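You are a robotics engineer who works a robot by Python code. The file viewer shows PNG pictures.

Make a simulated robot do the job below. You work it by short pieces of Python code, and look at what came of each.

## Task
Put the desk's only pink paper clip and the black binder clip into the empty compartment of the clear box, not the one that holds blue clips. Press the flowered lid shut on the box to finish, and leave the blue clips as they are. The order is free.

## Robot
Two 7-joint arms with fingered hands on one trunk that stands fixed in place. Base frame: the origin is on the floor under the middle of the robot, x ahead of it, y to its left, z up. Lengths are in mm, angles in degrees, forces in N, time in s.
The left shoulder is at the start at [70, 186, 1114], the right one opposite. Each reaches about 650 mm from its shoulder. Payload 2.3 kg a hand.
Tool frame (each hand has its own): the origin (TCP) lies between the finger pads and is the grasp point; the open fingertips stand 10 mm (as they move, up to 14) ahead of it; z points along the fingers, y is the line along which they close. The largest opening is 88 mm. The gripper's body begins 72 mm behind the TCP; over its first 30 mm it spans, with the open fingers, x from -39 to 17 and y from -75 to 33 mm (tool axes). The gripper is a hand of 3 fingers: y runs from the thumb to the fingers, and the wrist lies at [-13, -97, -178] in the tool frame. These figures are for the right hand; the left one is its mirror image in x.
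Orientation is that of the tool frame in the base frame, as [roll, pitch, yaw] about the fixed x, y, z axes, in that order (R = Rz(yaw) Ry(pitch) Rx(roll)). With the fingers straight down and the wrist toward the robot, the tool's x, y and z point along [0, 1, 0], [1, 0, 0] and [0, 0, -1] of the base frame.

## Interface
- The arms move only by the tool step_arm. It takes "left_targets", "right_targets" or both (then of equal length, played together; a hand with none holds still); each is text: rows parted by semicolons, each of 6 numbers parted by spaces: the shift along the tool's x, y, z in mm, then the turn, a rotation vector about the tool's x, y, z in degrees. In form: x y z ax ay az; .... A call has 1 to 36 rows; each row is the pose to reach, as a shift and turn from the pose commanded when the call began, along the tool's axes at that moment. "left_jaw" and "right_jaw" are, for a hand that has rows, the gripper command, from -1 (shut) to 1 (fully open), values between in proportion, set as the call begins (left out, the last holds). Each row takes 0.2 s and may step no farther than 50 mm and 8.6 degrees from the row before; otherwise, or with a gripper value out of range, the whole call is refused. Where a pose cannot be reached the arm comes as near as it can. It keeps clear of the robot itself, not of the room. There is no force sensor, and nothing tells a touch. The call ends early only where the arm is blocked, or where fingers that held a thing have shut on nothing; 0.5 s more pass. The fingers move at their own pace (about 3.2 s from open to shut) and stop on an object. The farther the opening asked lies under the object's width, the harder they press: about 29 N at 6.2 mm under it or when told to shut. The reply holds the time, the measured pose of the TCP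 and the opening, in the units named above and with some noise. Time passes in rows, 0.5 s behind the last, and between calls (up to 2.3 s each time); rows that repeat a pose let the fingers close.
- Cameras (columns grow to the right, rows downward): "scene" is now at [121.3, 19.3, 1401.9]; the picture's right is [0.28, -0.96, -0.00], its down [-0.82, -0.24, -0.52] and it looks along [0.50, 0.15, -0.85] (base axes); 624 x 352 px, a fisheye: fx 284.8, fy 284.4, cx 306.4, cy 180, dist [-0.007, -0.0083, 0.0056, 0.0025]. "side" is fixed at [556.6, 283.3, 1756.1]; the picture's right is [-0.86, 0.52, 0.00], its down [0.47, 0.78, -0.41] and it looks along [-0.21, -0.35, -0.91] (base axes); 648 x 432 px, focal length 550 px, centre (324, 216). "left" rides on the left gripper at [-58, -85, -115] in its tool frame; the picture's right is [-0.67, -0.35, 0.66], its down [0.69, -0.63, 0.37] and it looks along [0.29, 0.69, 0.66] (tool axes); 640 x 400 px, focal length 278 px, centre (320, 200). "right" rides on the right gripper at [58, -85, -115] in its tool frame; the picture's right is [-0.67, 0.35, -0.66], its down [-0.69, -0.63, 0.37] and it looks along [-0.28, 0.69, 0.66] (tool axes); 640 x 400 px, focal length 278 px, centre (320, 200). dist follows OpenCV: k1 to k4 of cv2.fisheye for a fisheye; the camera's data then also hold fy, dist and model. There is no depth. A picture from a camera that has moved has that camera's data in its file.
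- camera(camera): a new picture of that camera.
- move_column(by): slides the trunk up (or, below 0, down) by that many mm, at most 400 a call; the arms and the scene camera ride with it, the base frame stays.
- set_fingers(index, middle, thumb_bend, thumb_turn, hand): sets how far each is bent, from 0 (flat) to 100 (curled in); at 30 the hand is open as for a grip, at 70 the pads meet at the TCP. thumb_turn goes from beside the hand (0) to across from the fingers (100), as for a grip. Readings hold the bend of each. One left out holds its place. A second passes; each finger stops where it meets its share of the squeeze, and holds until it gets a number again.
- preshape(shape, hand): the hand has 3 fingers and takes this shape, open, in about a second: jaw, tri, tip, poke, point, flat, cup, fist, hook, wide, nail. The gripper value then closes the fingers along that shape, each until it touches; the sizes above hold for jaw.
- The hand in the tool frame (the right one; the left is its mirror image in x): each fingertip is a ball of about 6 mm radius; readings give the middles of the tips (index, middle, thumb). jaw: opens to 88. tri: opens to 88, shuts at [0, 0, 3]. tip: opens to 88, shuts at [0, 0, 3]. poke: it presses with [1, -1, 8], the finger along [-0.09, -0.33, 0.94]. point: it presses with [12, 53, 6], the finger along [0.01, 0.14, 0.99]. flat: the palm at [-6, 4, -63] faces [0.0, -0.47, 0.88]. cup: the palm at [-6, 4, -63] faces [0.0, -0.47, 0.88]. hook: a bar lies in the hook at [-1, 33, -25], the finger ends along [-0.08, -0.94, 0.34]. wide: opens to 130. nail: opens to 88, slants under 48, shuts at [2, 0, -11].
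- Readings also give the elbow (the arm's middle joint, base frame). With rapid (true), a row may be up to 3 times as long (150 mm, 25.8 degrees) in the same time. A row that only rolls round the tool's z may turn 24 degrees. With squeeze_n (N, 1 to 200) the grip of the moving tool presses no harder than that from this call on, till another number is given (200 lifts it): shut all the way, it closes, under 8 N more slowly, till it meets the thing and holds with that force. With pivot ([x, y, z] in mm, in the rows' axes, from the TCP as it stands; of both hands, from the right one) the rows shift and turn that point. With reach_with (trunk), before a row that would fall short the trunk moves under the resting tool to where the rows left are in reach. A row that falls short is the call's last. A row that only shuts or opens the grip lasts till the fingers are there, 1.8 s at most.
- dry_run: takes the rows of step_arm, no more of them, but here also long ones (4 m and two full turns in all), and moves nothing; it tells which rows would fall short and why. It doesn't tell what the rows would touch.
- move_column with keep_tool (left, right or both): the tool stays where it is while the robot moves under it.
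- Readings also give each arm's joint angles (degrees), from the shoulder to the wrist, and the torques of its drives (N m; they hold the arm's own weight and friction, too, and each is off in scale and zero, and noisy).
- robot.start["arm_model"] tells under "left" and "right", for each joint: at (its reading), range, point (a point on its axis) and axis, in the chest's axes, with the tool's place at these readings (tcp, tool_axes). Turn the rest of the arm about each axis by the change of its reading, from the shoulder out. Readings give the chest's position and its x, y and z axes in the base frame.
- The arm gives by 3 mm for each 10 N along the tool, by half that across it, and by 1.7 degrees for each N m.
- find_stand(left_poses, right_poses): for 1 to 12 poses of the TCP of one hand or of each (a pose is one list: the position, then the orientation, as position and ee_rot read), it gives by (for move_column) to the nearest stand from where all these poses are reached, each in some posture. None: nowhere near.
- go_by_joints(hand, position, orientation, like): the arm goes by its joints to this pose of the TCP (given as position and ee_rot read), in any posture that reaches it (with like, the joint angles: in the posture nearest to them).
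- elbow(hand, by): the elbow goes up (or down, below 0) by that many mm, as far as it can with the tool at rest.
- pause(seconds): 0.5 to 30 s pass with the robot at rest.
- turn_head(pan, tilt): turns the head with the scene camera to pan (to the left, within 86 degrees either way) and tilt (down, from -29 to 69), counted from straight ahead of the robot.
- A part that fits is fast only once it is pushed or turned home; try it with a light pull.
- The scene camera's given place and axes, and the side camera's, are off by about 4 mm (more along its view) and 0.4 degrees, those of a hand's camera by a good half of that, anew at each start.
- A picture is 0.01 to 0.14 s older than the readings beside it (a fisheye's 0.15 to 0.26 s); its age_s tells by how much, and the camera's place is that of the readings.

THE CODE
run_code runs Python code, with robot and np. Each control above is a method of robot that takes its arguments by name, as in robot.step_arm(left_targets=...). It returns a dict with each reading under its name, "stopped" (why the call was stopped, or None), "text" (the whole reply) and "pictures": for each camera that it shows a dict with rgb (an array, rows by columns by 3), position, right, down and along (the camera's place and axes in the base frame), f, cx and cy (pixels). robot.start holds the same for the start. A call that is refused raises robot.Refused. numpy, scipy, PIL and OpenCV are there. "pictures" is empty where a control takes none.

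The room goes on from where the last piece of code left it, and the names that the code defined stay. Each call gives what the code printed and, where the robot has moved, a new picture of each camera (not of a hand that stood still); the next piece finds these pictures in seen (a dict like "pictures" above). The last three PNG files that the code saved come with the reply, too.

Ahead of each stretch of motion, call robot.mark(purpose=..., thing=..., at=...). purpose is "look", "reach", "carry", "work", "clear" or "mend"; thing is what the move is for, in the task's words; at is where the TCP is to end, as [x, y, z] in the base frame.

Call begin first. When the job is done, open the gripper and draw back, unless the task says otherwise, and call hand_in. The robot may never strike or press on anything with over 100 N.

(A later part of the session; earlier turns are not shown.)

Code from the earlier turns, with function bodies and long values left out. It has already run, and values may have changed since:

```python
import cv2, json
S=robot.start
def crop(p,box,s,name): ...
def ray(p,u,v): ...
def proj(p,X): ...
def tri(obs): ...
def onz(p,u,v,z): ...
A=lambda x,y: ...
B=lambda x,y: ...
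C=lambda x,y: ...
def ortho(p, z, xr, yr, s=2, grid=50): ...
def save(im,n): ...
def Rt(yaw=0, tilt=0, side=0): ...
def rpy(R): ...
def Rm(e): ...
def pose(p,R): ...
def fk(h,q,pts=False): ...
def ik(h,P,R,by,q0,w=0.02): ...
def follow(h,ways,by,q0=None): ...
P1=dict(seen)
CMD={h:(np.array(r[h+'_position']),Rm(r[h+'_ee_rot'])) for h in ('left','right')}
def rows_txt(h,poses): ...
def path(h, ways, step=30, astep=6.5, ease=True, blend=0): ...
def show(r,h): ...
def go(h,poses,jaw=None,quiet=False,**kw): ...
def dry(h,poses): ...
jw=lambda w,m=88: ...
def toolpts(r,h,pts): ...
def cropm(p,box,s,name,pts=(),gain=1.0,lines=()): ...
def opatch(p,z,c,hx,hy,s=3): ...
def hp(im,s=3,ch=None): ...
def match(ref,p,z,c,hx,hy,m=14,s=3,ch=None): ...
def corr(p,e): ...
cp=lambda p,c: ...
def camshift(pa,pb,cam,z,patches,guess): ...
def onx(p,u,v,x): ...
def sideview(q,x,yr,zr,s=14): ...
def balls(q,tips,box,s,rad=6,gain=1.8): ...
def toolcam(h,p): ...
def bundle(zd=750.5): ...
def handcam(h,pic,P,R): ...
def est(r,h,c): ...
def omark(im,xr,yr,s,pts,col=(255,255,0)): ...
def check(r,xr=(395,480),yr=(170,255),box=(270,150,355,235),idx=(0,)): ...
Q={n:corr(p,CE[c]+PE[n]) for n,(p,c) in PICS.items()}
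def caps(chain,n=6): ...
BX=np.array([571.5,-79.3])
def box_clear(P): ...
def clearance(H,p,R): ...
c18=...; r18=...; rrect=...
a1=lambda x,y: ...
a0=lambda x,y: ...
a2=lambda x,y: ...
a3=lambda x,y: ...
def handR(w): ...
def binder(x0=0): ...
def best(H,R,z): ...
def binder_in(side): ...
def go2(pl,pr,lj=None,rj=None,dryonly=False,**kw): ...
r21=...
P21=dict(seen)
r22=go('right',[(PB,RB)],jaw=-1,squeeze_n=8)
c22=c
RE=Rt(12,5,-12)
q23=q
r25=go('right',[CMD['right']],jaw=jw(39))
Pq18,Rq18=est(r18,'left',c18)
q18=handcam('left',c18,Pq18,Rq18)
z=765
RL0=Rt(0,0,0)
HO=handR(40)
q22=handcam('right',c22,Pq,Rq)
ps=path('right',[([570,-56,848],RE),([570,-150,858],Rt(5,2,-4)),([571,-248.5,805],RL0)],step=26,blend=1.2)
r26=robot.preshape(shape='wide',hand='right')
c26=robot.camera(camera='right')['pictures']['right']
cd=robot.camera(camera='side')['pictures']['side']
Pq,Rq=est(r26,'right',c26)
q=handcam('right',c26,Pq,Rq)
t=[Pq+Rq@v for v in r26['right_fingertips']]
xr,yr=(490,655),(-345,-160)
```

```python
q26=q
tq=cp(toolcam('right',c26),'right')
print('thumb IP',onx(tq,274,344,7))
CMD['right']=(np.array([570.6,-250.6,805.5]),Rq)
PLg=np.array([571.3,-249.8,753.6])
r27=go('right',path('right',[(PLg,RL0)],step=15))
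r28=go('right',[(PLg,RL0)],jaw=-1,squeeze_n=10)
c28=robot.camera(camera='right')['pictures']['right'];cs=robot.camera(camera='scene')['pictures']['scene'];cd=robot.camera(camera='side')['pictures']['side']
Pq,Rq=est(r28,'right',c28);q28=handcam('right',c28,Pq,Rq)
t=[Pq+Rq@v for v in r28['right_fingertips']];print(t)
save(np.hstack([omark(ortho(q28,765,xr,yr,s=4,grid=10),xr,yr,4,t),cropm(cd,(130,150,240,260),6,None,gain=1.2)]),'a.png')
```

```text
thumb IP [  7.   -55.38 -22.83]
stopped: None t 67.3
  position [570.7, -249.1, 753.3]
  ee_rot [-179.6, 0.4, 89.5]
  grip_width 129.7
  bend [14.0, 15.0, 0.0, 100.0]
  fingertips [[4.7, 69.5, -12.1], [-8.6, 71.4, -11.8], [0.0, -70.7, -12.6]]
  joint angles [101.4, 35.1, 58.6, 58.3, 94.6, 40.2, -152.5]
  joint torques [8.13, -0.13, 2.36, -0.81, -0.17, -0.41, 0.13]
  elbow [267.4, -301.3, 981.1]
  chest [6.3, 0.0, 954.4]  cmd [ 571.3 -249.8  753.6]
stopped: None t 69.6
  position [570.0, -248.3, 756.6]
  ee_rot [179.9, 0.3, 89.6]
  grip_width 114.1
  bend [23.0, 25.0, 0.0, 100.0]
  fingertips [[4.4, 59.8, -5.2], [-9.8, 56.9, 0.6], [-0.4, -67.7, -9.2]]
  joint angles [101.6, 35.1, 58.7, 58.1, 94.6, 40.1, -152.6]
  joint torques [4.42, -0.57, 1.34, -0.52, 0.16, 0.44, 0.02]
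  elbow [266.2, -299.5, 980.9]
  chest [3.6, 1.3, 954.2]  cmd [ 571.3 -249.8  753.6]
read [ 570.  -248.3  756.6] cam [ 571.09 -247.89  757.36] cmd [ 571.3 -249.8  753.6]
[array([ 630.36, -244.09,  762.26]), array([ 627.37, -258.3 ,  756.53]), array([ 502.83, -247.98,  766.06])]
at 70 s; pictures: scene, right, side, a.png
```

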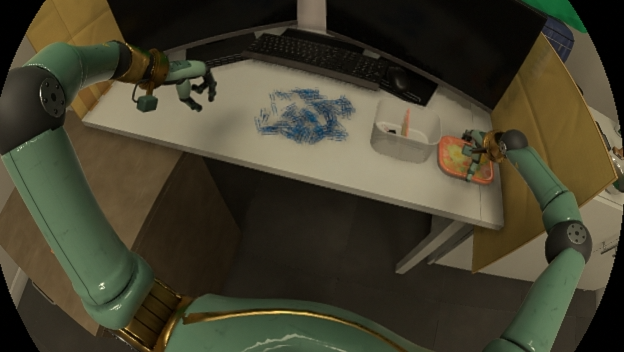

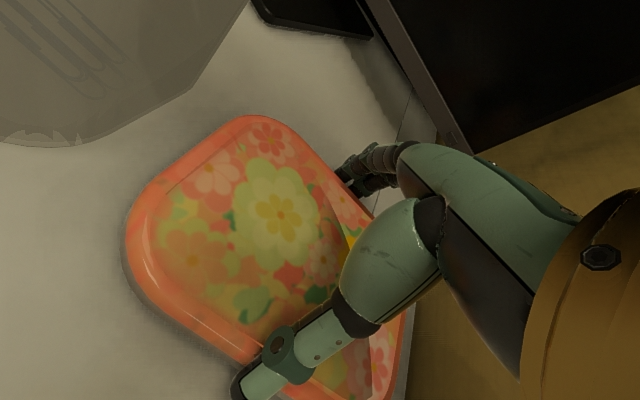

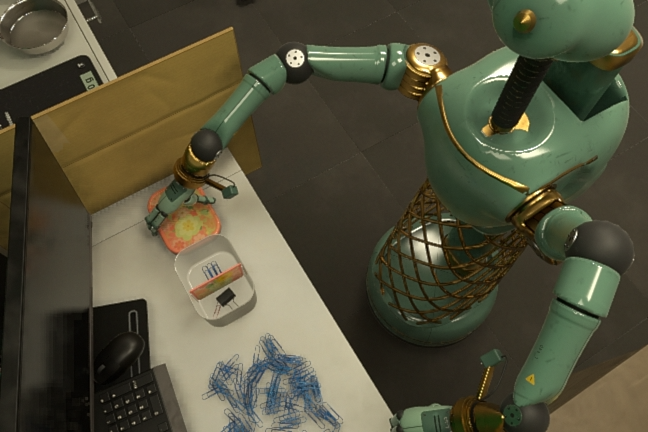

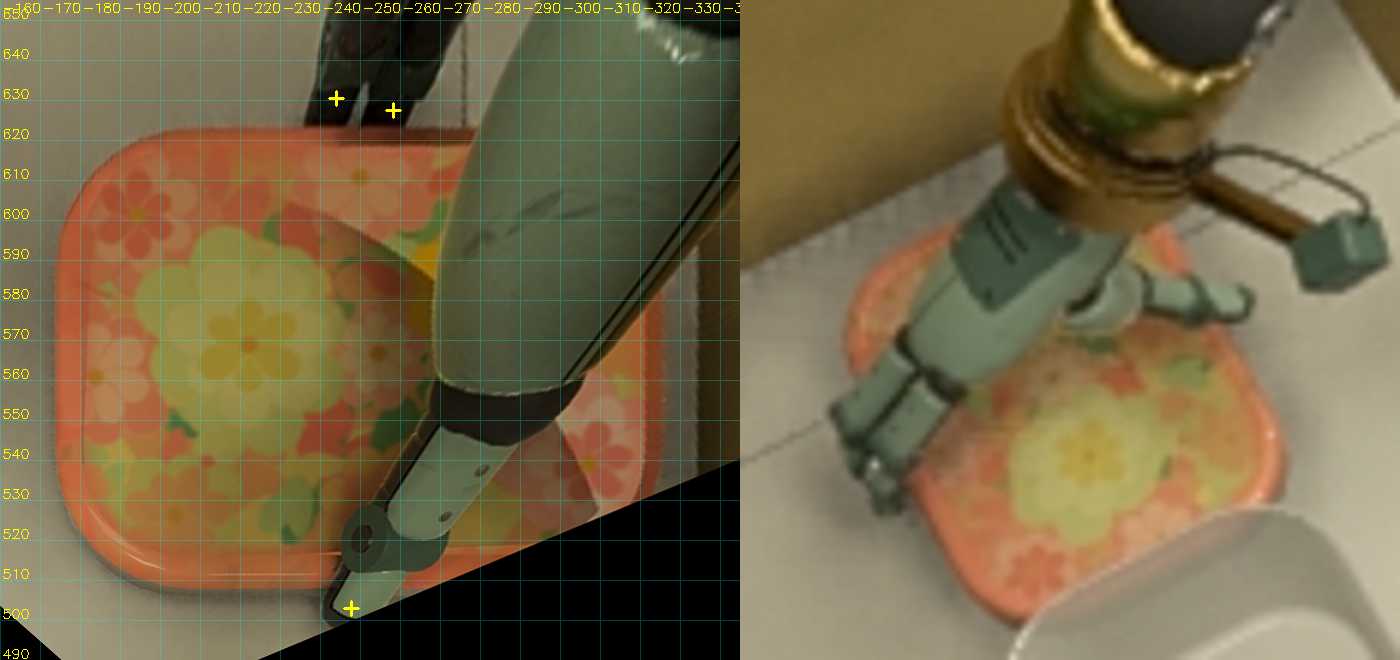

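```python
tq=cp(toolcam('right',c28),'right')
def sv(pic,x,yr,zr,tips,s=7):
    im=sideview(cp(toolcam('right',pic),'right'),x,yr,zr,s)
    for t in tips: cv2.circle(im,(int((t[1]-yr[0])*s),int((t[2]-zr[0])*s)),int(5.7*s),(255,0,0),1)
    return im
save(np.vstack([sv(pic,6.5,(-85,-10),(-55,10),[rr['right_fingertips'][2]]) for pic,rr in((P1['right'],S),(c26,r26),(c28,r28))]),'a.png')
save(np.vstack([np.hstack([balls(cp(toolcam('right',pic),'right'),rr['right_fingertips'],b,5,rad=5.5,gain=2.2) for b in((310,125,420,220),(220,290,330,385))]) for pic,rr in((P1['right'],S),(c26,r26),(c28,r28))]),'b.png')
cropm(cs,(430,110,530,200),10,'c.png',gain=1.5);
```

```text
at 70 s; pictures: a.png, b.png, c.png
```

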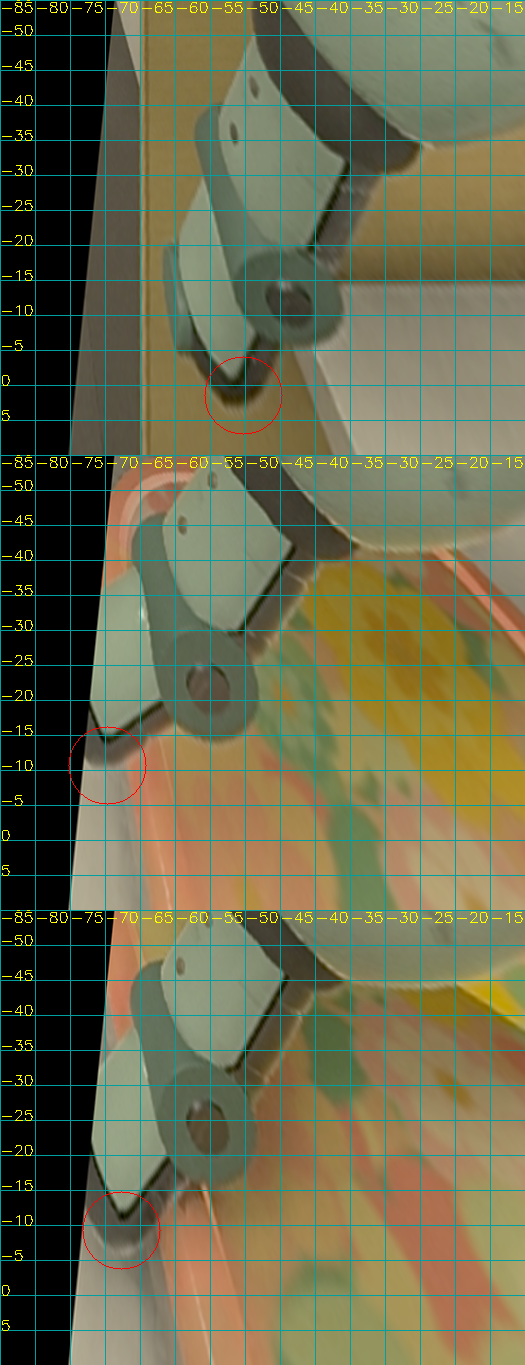

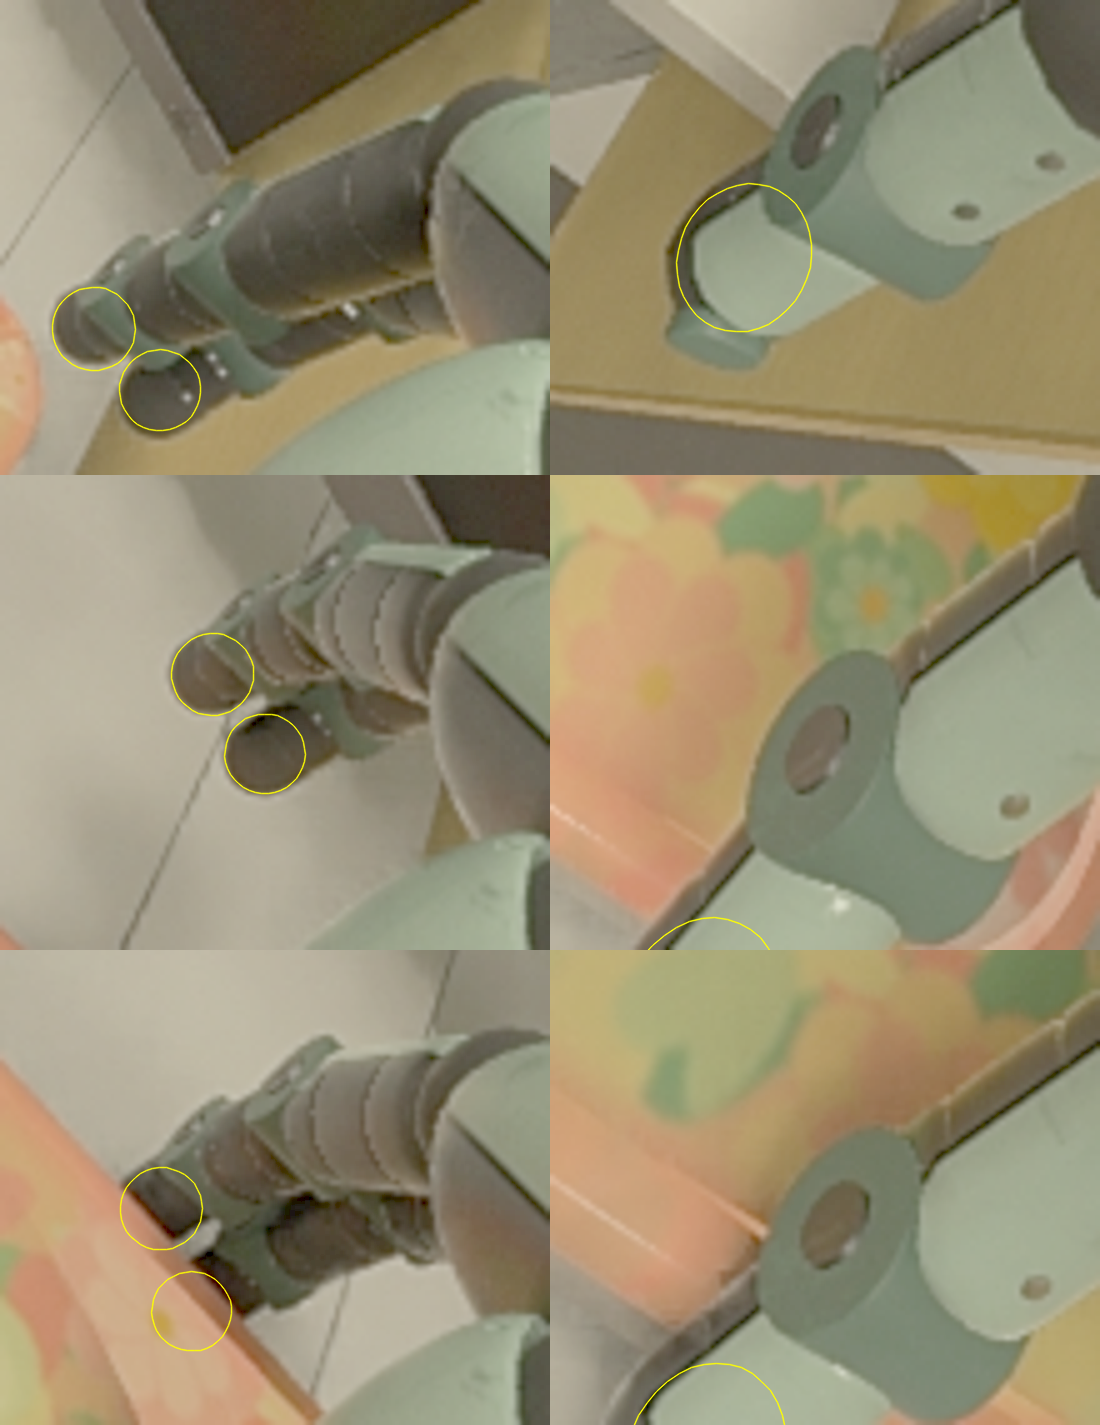

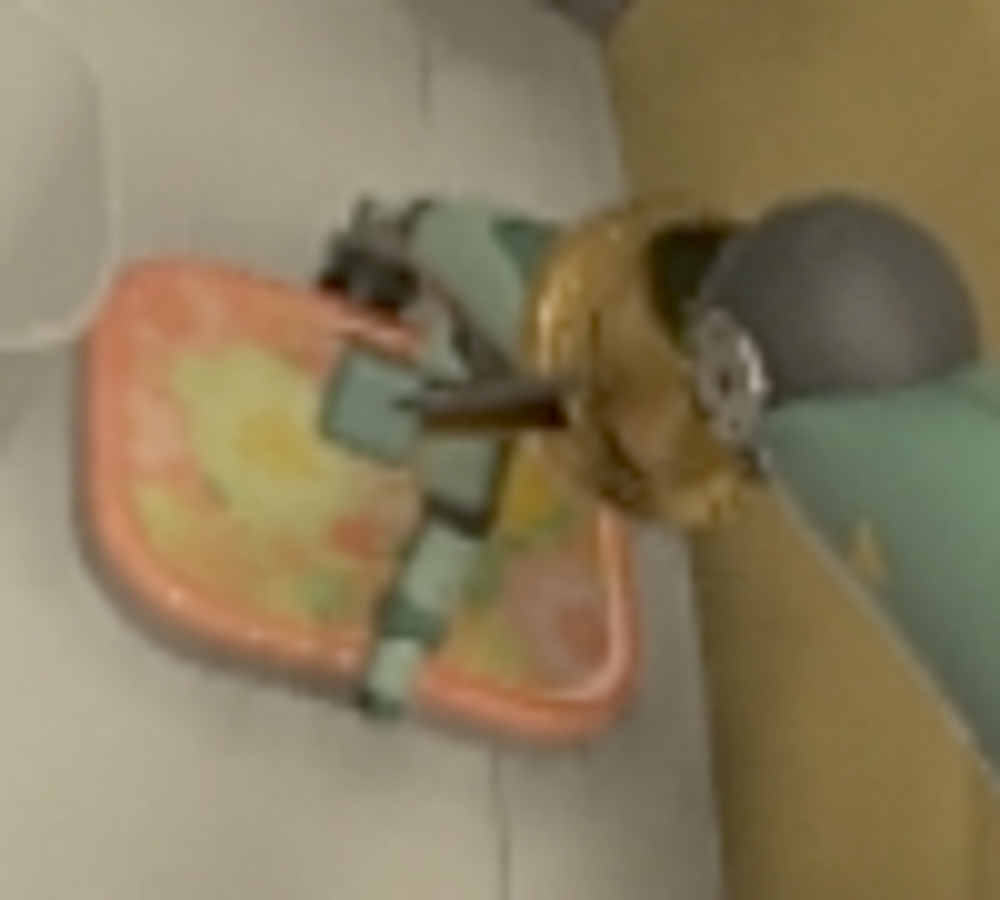

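```python
robot.mark(purpose='carry',thing='flowered lid',at=[575,-78,826])
p,R=CMD['right']
r29=go('right',[(p+[0,0,z],R) for z in (3,7,12,17,20)])
c29=robot.camera(camera='right')['pictures']['right'];cs=robot.camera(camera='scene')['pictures']['scene'];cd=robot.camera(camera='side')['pictures']['side']
save(np.hstack([cropm(c28,(110,100,430,400),2,None,gain=1.4),cropm(c29,(110,100,430,400),2,None,gain=1.4)]),'a.png')
```

```text
time: 71.0
left_position: [427.0, 300.1, 902.9]
left_ee_rot: [175.1, -0.1, 65.2]
left_grip_width: 15.9
left_shape: tip
left_bend: [62.0, 93.0, 62.0, 100.0]
left_fingertips: [[0.7, 14.2, 3.7], [7.2, -2.7, -38.5], [-0.3, -14.2, 1.5]]
left_joint angles: [160.8, 13.9, -30.8, 95.6, -131.5, 47.3, 91.5]
left_joint torques: [6.44, -2.06, -0.29, -2.06, 0.39, 0.0, 0.04]
left_elbow: [160.1, 253.3, 1153.2]
right_position: [570.9, -248.8, 772.1]
right_ee_rot: [-179.7, 0.3, 89.5]
right_grip_width: 97.2
right_shape: wide
right_bend: [26.0, 37.0, 11.0, 100.0]
right_fingertips: [[5.4, 55.7, -2.2], [-9.2, 43.1, 3.5], [0.7, -57.4, -2.2]]
right_joint angles: [104.0, 35.5, 59.4, 58.6, 95.7, 43.1, -153.7]
right_joint torques: [7.6, -0.01, 2.5, -0.91, -0.1, -0.39, 0.1]
right_elbow: [264.6, -300.8, 991.1]
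right joints allow a turn about the tool's z of: [60.0, 0.0]
trunk travel left (down, up): [-512.0, 328.0]
chest position: [5.3, 0.7, 954.7]
chest axes: [[1.0, 0.0, -0.0053], [0.0, 1.0, -0.0001], [0.0053, 0.0001, 1.0]]
head pan, tilt: [16.2, 58.3]
stopped in row 5 (right hand): the held thing left the tool; the commanded pose is now the measured one
at 71 s; pictures: scene, right, side, a.png
```

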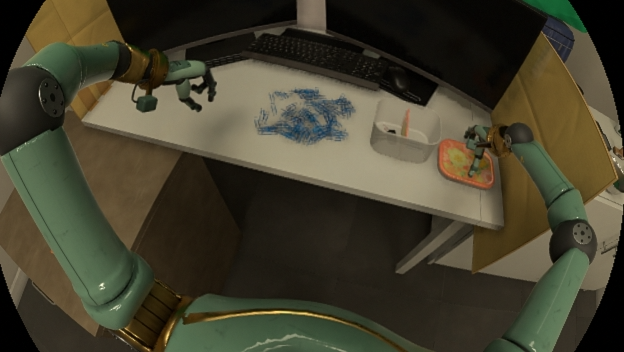

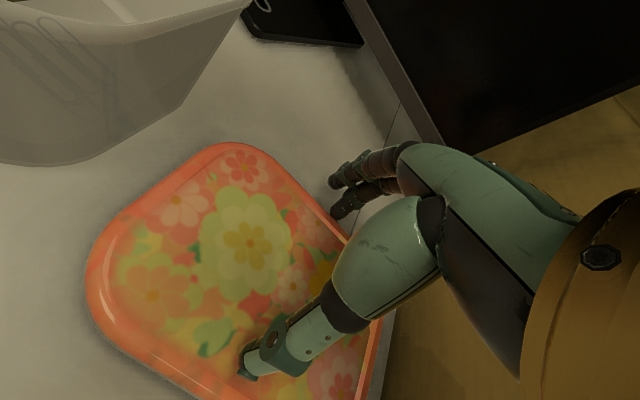

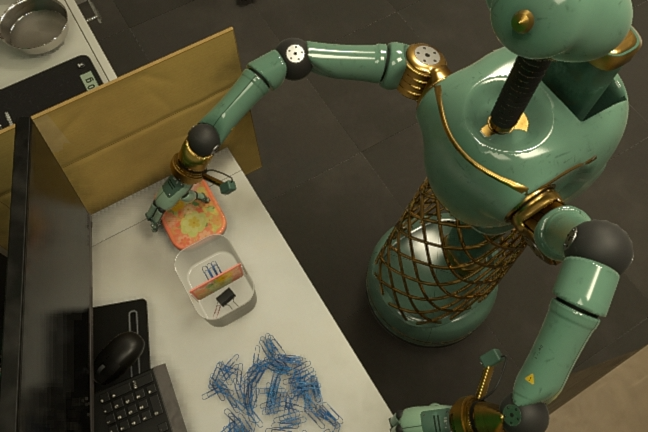

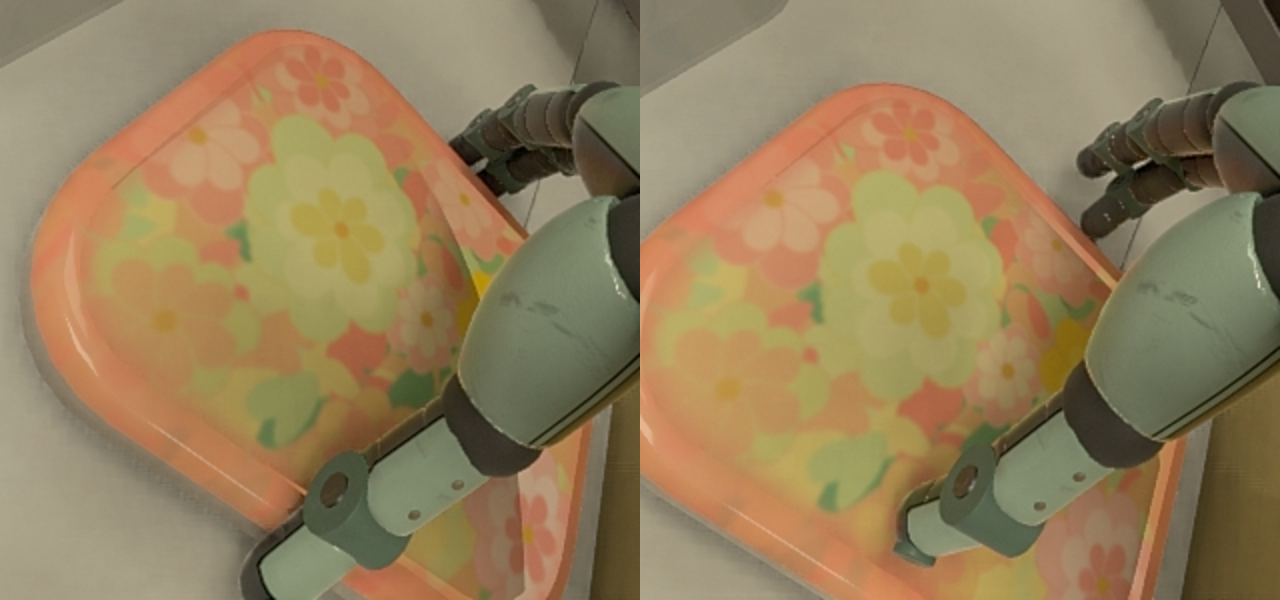

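```python
c30=robot.camera(camera='right')['pictures']['right']
save(np.hstack([np.vstack([sv(pic,6.5,(-85,-10),(-55,10),[rr['right_fingertips'][2]]) for pic,rr in((c28,r28),(c30,r29))]),
 np.vstack([balls(cp(toolcam('right',pic),'right'),rr['right_fingertips'],(220,309,330,400),5,rad=6,gain=2) for pic,rr in((c28,r28),(c30,r29))])]),'a.png')
Pq,Rq=est(r29,'right',c30);q30=handcam('right',c30,Pq,Rq)
t=[Pq+Rq@v for v in r29['right_fingertips']];print(t)
xr,yr=(480,645),(-345,-160)
cd=robot.camera(camera='side')['pictures']['side']
save(np.hstack([omark(ortho(q30,765,xr,yr,s=4,grid=10),xr,yr,4,t),cropm(cd,(130,150,240,260),6,None,gain=1.2)]),'b.png')
```

```text
read [ 570.9 -248.8  772.1] cam [ 571.08 -248.64  773.86] cmd [ 570.9 -248.8  772.1]
[array([ 626.75, -243.8 ,  774.86]), array([ 613.99, -258.31,  769.3 ]), array([ 513.61, -247.51,  775.48])]
at 71 s; pictures: a.png, b.png
```

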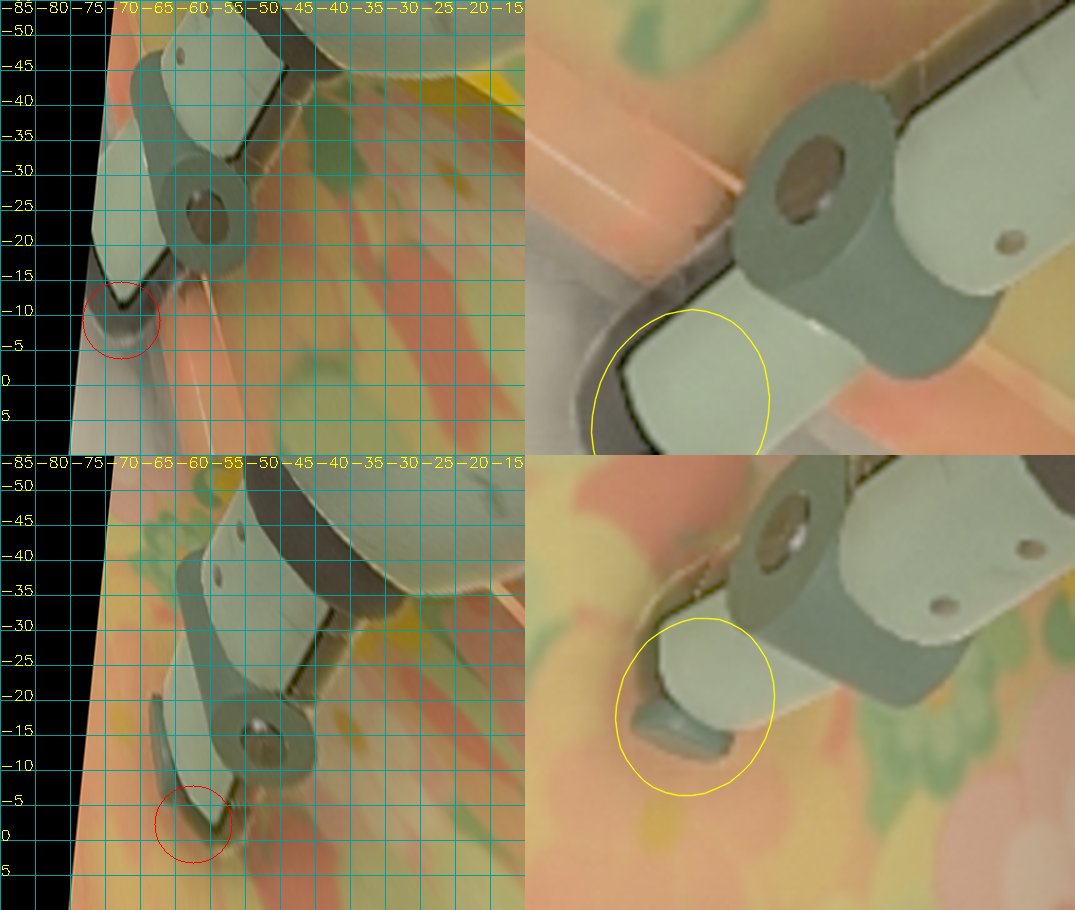

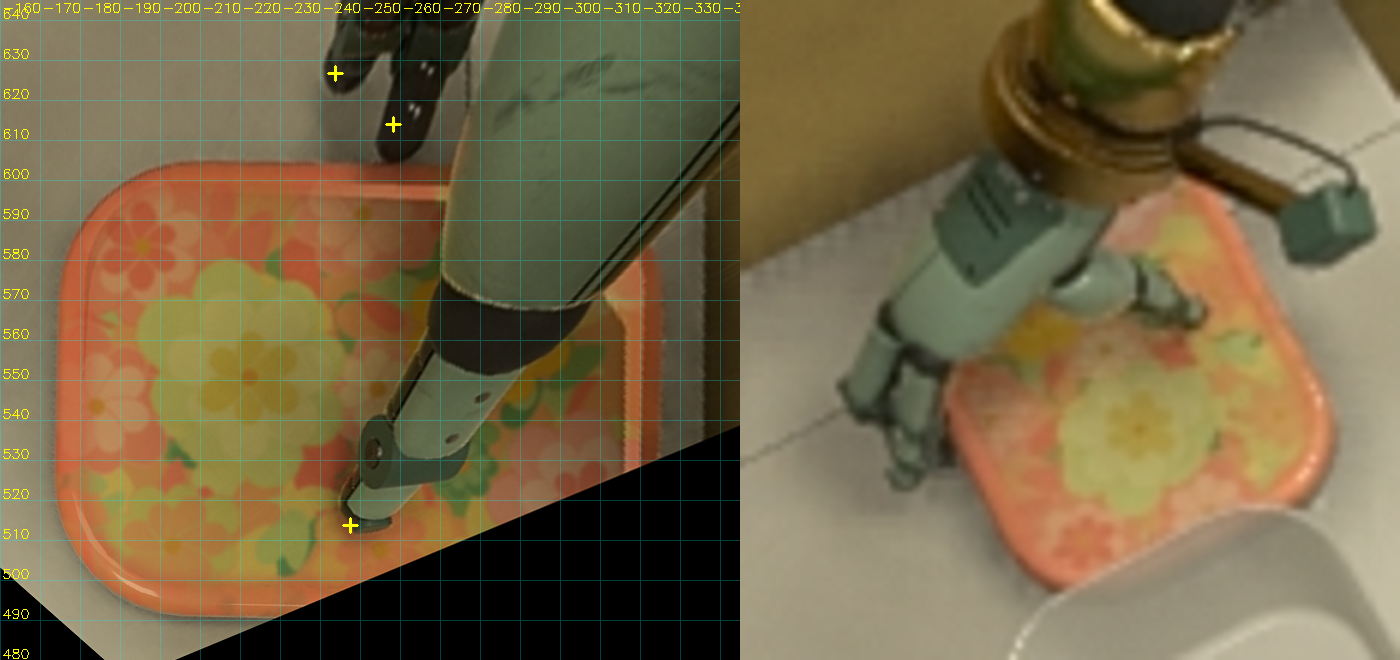

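```python
for tl in (-4.5,-3.5):
    Rg=Rt(0,tl)
    for zt in (850,800,780):
        t=robot.dry_run(right_targets=rows_txt('right',[([540,-249,780],Rg),([540,-249,755],Rg),([540,-249,zt],Rg),([564,-78,zt],Rg),([564,-78,zt-30],Rg)]))['text'];print(tl,zt,t.split('\n')[0][:260])
```

```text
-4.5 850 every row is in reach
-4.5 800 every row is in reach
-4.5 780 every row is in reach
-3.5 850 every row is in reach
-3.5 800 every row is in reach
-3.5 780 every row is in reach
at 71 s; pictures: scene, right, side
```

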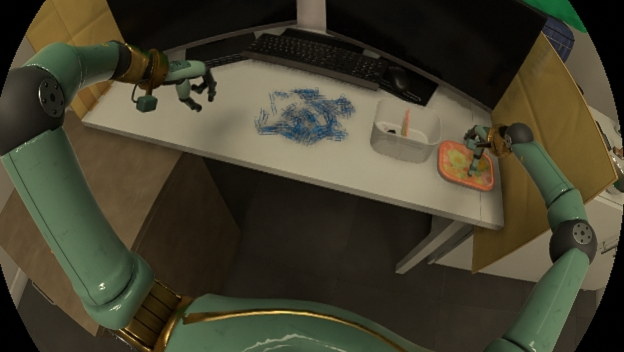

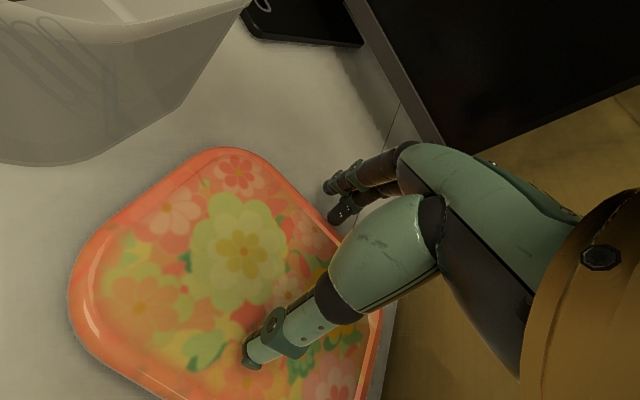

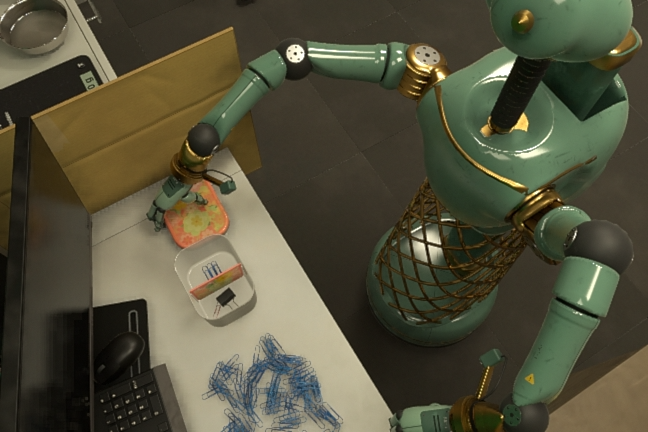

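```python
robot.mark(purpose='mend',thing='flowered lid',at=[536,-249,754])
Rg=Rt(0,-4.5)
p,R=CMD['right'];keep=CMD['right']
first=[(p+[0,0,3],R),(p+[-1,0,7],R)]
CMD['right']=first[-1];rest=path('right',[([540,-249,775],Rg)],step=9);CMD['right']=keep
r31=go('right',first+rest,jaw=1)
c31=robot.camera(camera='right')['pictures']['right']
Pq,Rq=est(r31,'right',c31);q31=handcam('right',c31,Pq,Rq)
t=[Pq+Rq@v for v in r31['right_fingertips']];print(t)
xr,yr=(460,625),(-345,-160)
cd=robot.camera(camera='side')['pictures']['side']
save(np.hstack([omark(ortho(q31,765,xr,yr,s=4,grid=10),xr,yr,4,t),cropm(cd,(135,150,245,260),6,None,gain=1.2)]),'b.png')
```

```text
stopped: None t 73.4
  position [539.8, -248.1, 776.1]
  ee_rot [-175.9, 0.2, 90.1]
  grip_width 129.5
  bend [13.0, 15.0, 0.0, 100.0]
  fingertips [[5.6, 70.1, -12.0], [-8.8, 71.3, -11.0], [-0.1, -70.3, -12.9]]
  joint angles [108.6, 40.4, 57.4, 69.3, 94.1, 46.9, -149.4]
  joint torques [7.57, -0.3, 2.64, -0.86, -0.15, -0.36, 0.11]
  elbow [250.5, -319.4, 1001.8]
  chest [5.2, 0.6, 954.7]  cmd [ 540. -249.  775.]
read [ 539.8 -248.1  776.1] cam [ 539.98 -247.49  777.51] cmd [ 540. -249.  775.]
[array([ 610.66, -242.05,  783.74]), array([ 611.81, -256.45,  782.71]), array([ 470.69, -247.95,  794.7 ])]
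at 73 s; pictures: scene, right, side, b.png
```

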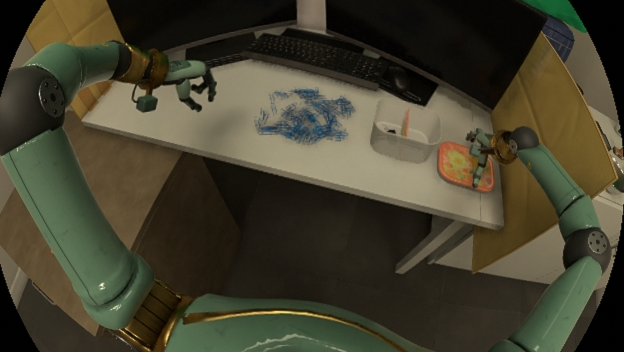

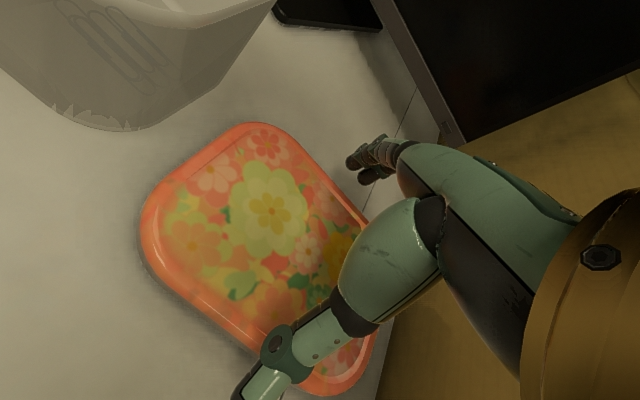

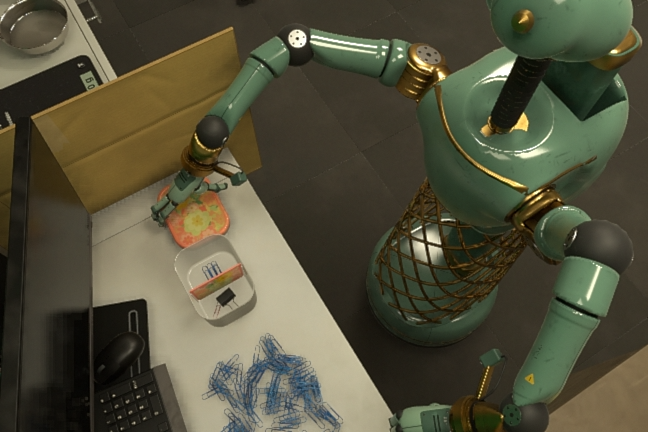

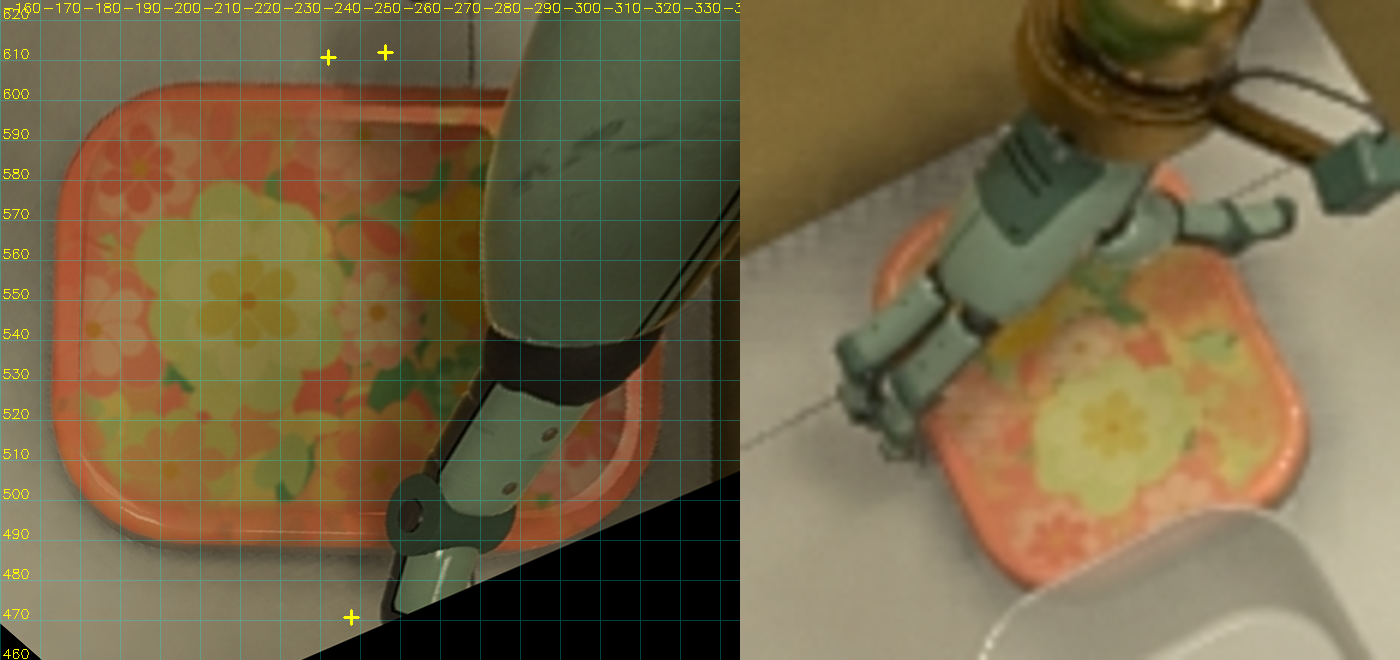

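```python
CMD['right']=(Pq,Rq);Rg=Rt(0,-4.2)
r32=go('right',path('right',[(Pq+[1.0,-1.0,-24.0],Rg)],step=8))
r33=robot.set_fingers(thumb_bend=45,hand='right');show(r33,'right')
c33=robot.camera(camera='right')['pictures']['right']
Pq,Rq=est(r33,'right',c33);q33=handcam('right',c33,Pq,Rq)
t=[Pq+Rq@v for v in r33['right_fingertips']];print(t)
cd=robot.camera(camera='side')['pictures']['side']
save(np.hstack([omark(ortho(q33,765,xr,yr,s=4,grid=10),xr,yr,4,t),cropm(cd,(135,150,245,260),6,None,gain=1.2)]),'b.png')
save(np.hstack([sv(c33,6.5,(-85,-10),(-55,10),[r33['right_fingertips'][2]]),balls(cp(toolcam('right',c33),'right'),r33['right_fingertips'],(310,125,420,216),5,rad=5.5,gain=2)]),'a.png')
```

```text
stopped: None t 74.7
  position [540.4, -249.8, 752.1]
  ee_rot [-175.2, -0.3, 90.0]
  grip_width 129.5
  bend [13.0, 15.0, 0.0, 100.0]
  fingertips [[5.6, 70.1, -12.0], [-8.8, 71.3, -11.0], [-0.1, -70.3, -12.9]]
  joint angles [105.0, 39.8, 57.1, 67.4, 94.1, 44.2, -150.0]
  joint torques [7.11, -0.93, 2.68, -1.06, -0.12, -0.38, 0.11]
  elbow [254.9, -318.8, 991.1]
  chest [5.2, 0.6, 954.7]  cmd [ 540.89 -248.79  752.8 ]
stopped: None t 76.0
  position [539.9, -249.3, 752.1]
  ee_rot [-175.2, -0.3, 90.0]
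  grip_width 113.9
  bend [12.0, 15.0, 20.0, 100.0]
  fingertips [[5.1, 70.5, -13.9], [-9.0, 71.0, -12.1], [-9.9, -56.7, -3.4]]
  joint angles [105.1, 39.9, 57.1, 67.5, 94.1, 44.2, -149.8]
  joint torques [7.43, -0.71, 2.64, -1.12, -0.08, -0.24, 0.04]
  elbow [254.9, -318.8, 991.1]
  chest [5.0, 0.8, 954.7]  cmd [ 540.89 -248.79  752.8 ]
read [ 539.9 -249.3  752.1] cam [ 539.6  -248.16  753.17] cmd [ 540.89 -248.79  752.8 ]
[array([ 611.17, -243.67,  760.61]), array([ 611.52, -257.76,  758.7 ]), array([ 483.54, -258.67,  760.72])]
at 76 s; pictures: scene, right, side, b.png, a.png
```

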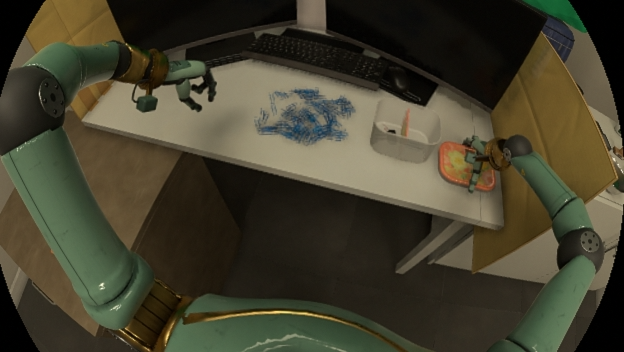

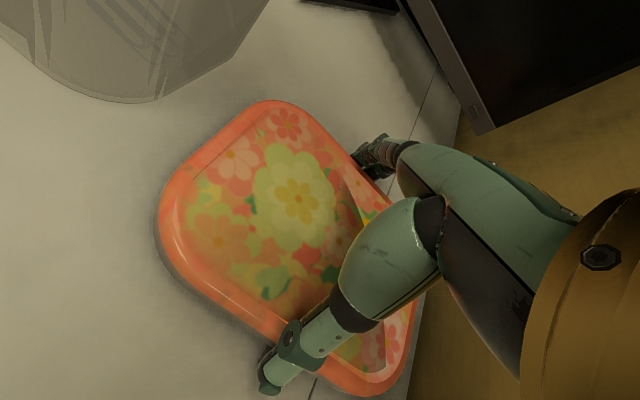

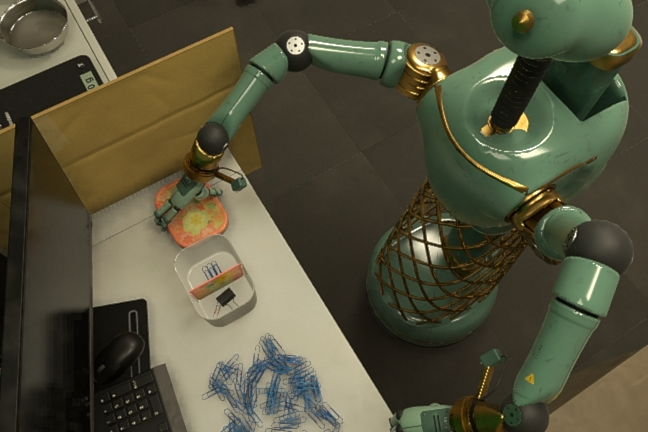

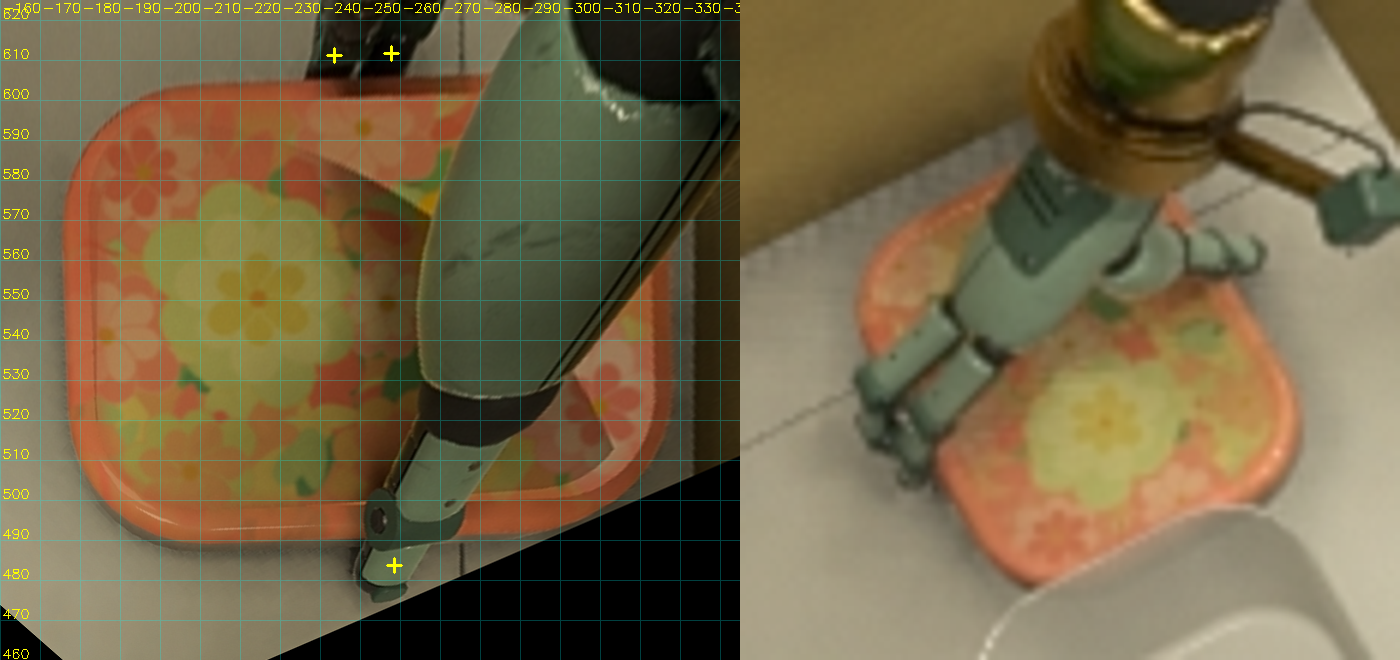

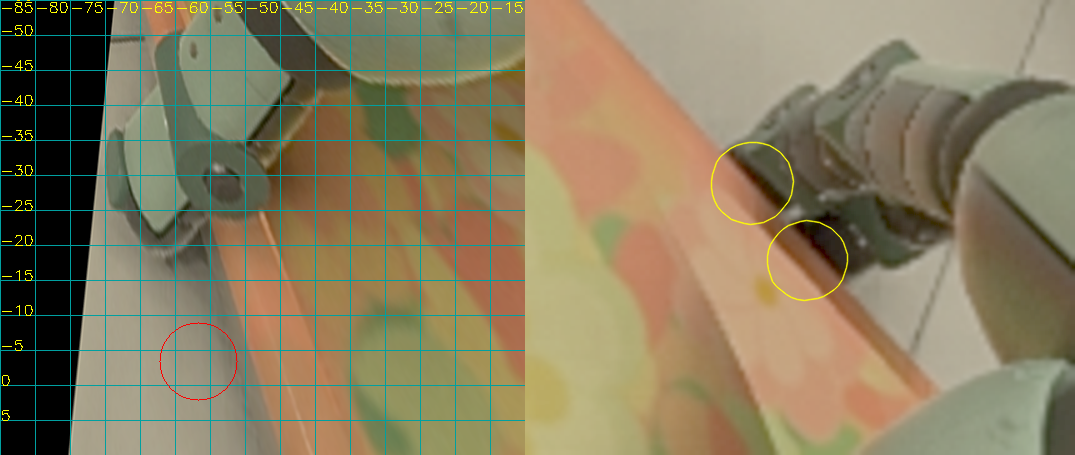

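```python
robot.mark(purpose='carry',thing='flowered lid',at=[564,-77,822])
CMD['right']=(np.array([540.0,-249.1,752.5]),Rm(r33['right_ee_rot']))
p,R=CMD['right']
r34=go('right',[(p+[0,0,z],R) for z in (2,6,11,16,19)])
c34=robot.camera(camera='right')['pictures']['right']
save(np.hstack([cropm(c33,(130,90,450,400),2,None,gain=1.4),cropm(c34,(130,90,450,400),2,None,gain=1.4)]),'a.png')
```

```text
stopped: None t 77.3
  position [540.1, -249.0, 771.2]
  ee_rot [-175.2, -0.3, 90.0]
  grip_width 114.0
  bend [12.0, 15.0, 22.0, 100.0]
  fingertips [[5.4, 72.4, -12.8], [-9.0, 71.0, -12.1], [-9.9, -55.5, -2.1]]
  joint angles [107.6, 40.2, 57.8, 68.0, 95.1, 46.9, -150.8]
  joint torques [7.61, -0.29, 2.78, -0.86, -0.1, -0.35, 0.1]
  elbow [250.8, -318.3, 998.2]
  chest [5.3, 0.6, 954.7]  cmd [ 540.  -249.1  771.5]
at 77 s; pictures: scene, right, side, a.png
```

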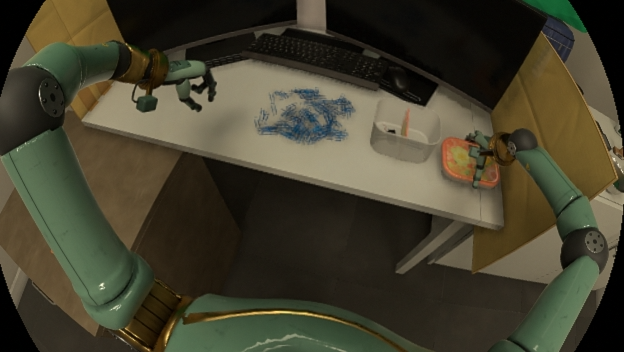

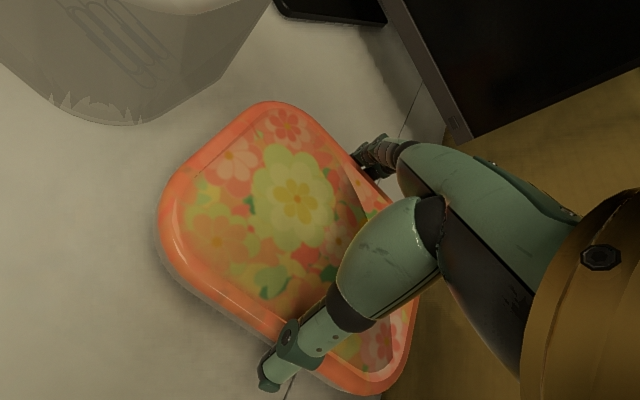

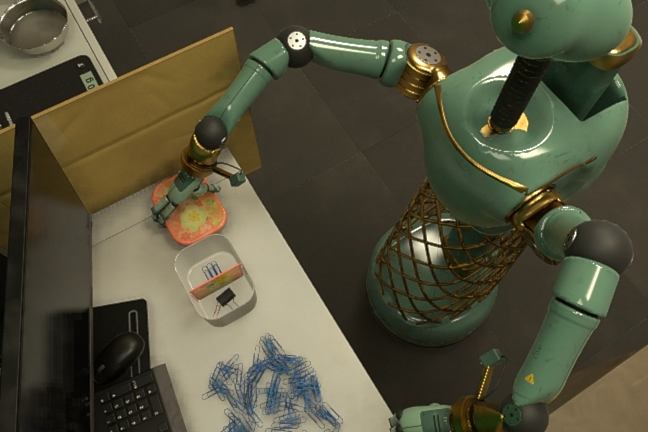

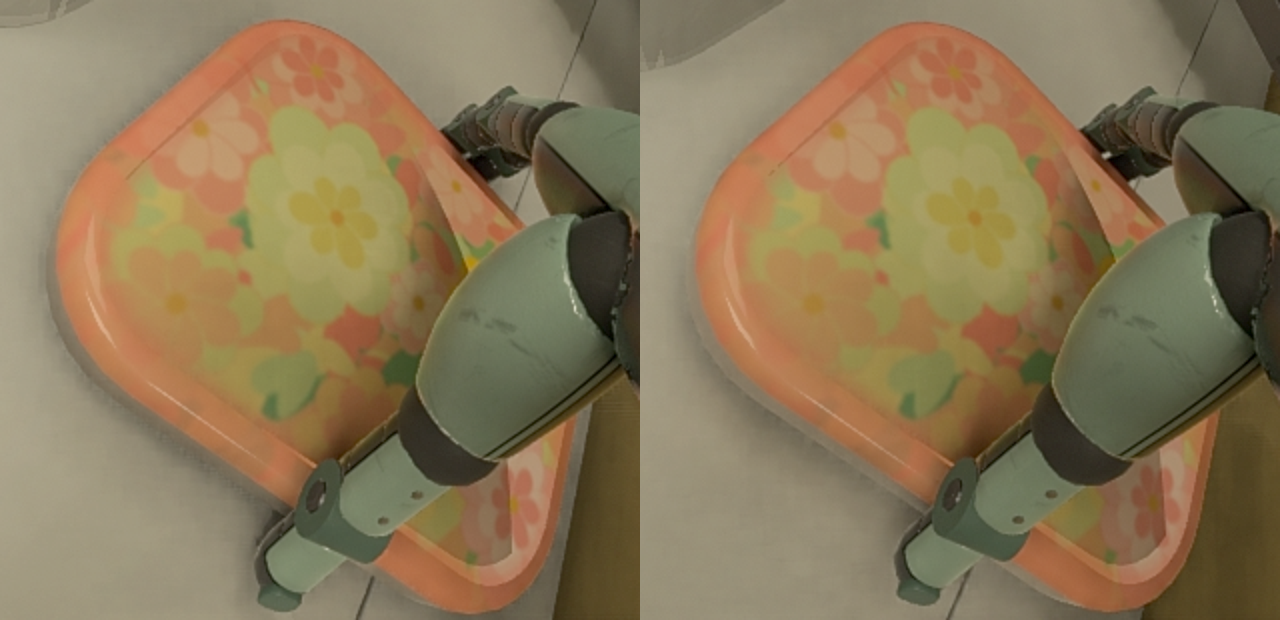

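```python
def odraw(im,xr,yr,s,L,col=(0,255,0)):
    uv=np.stack([(yr[1]-L[:,1])*s,(xr[1]-L[:,0])*s],1)
    for a in uv: pass
    cv2.polylines(im,[(uv*16).astype(np.int32)],False,col,1,cv2.LINE_AA,4);return im
xr,yr=(500,640),(-335,-165)
LC=np.array([570.9,-250.8])
ims=[]
for z in (765,750):
    im=ortho(q26,z,xr,yr,s=7,grid=0);im=(255*(im/255.)**0.7).astype(np.uint8)
    odraw(im,xr,yr,7,rrect(LC,57,76,33,z))
    if z==765: odraw(im,xr,yr,7,rrect(LC,49.5,68.5,25.5,z),(0,0,255))
    ims.append(im)
save(ims[0],'a.png');save(ims[1],'b.png')
xr,yr=(505,640),(-165,5)
ims=[]
for q in (q18,q23,Q['r1'],Q['sd']):
    im=ortho(q,827,xr,yr,s=4.5,grid=0);im=np.clip((im.astype(float)-im.mean())*1.8+128,0,255).astype(np.uint8)
    ims.append(odraw(im,xr,yr,4.5,rrect(BX,54,73,30,827)))
save(np.vstack([np.hstack(ims[:2]),np.hstack(ims[2:])]),'c.png')
```

```text
at 77 s; pictures: a.png, b.png, c.png
```

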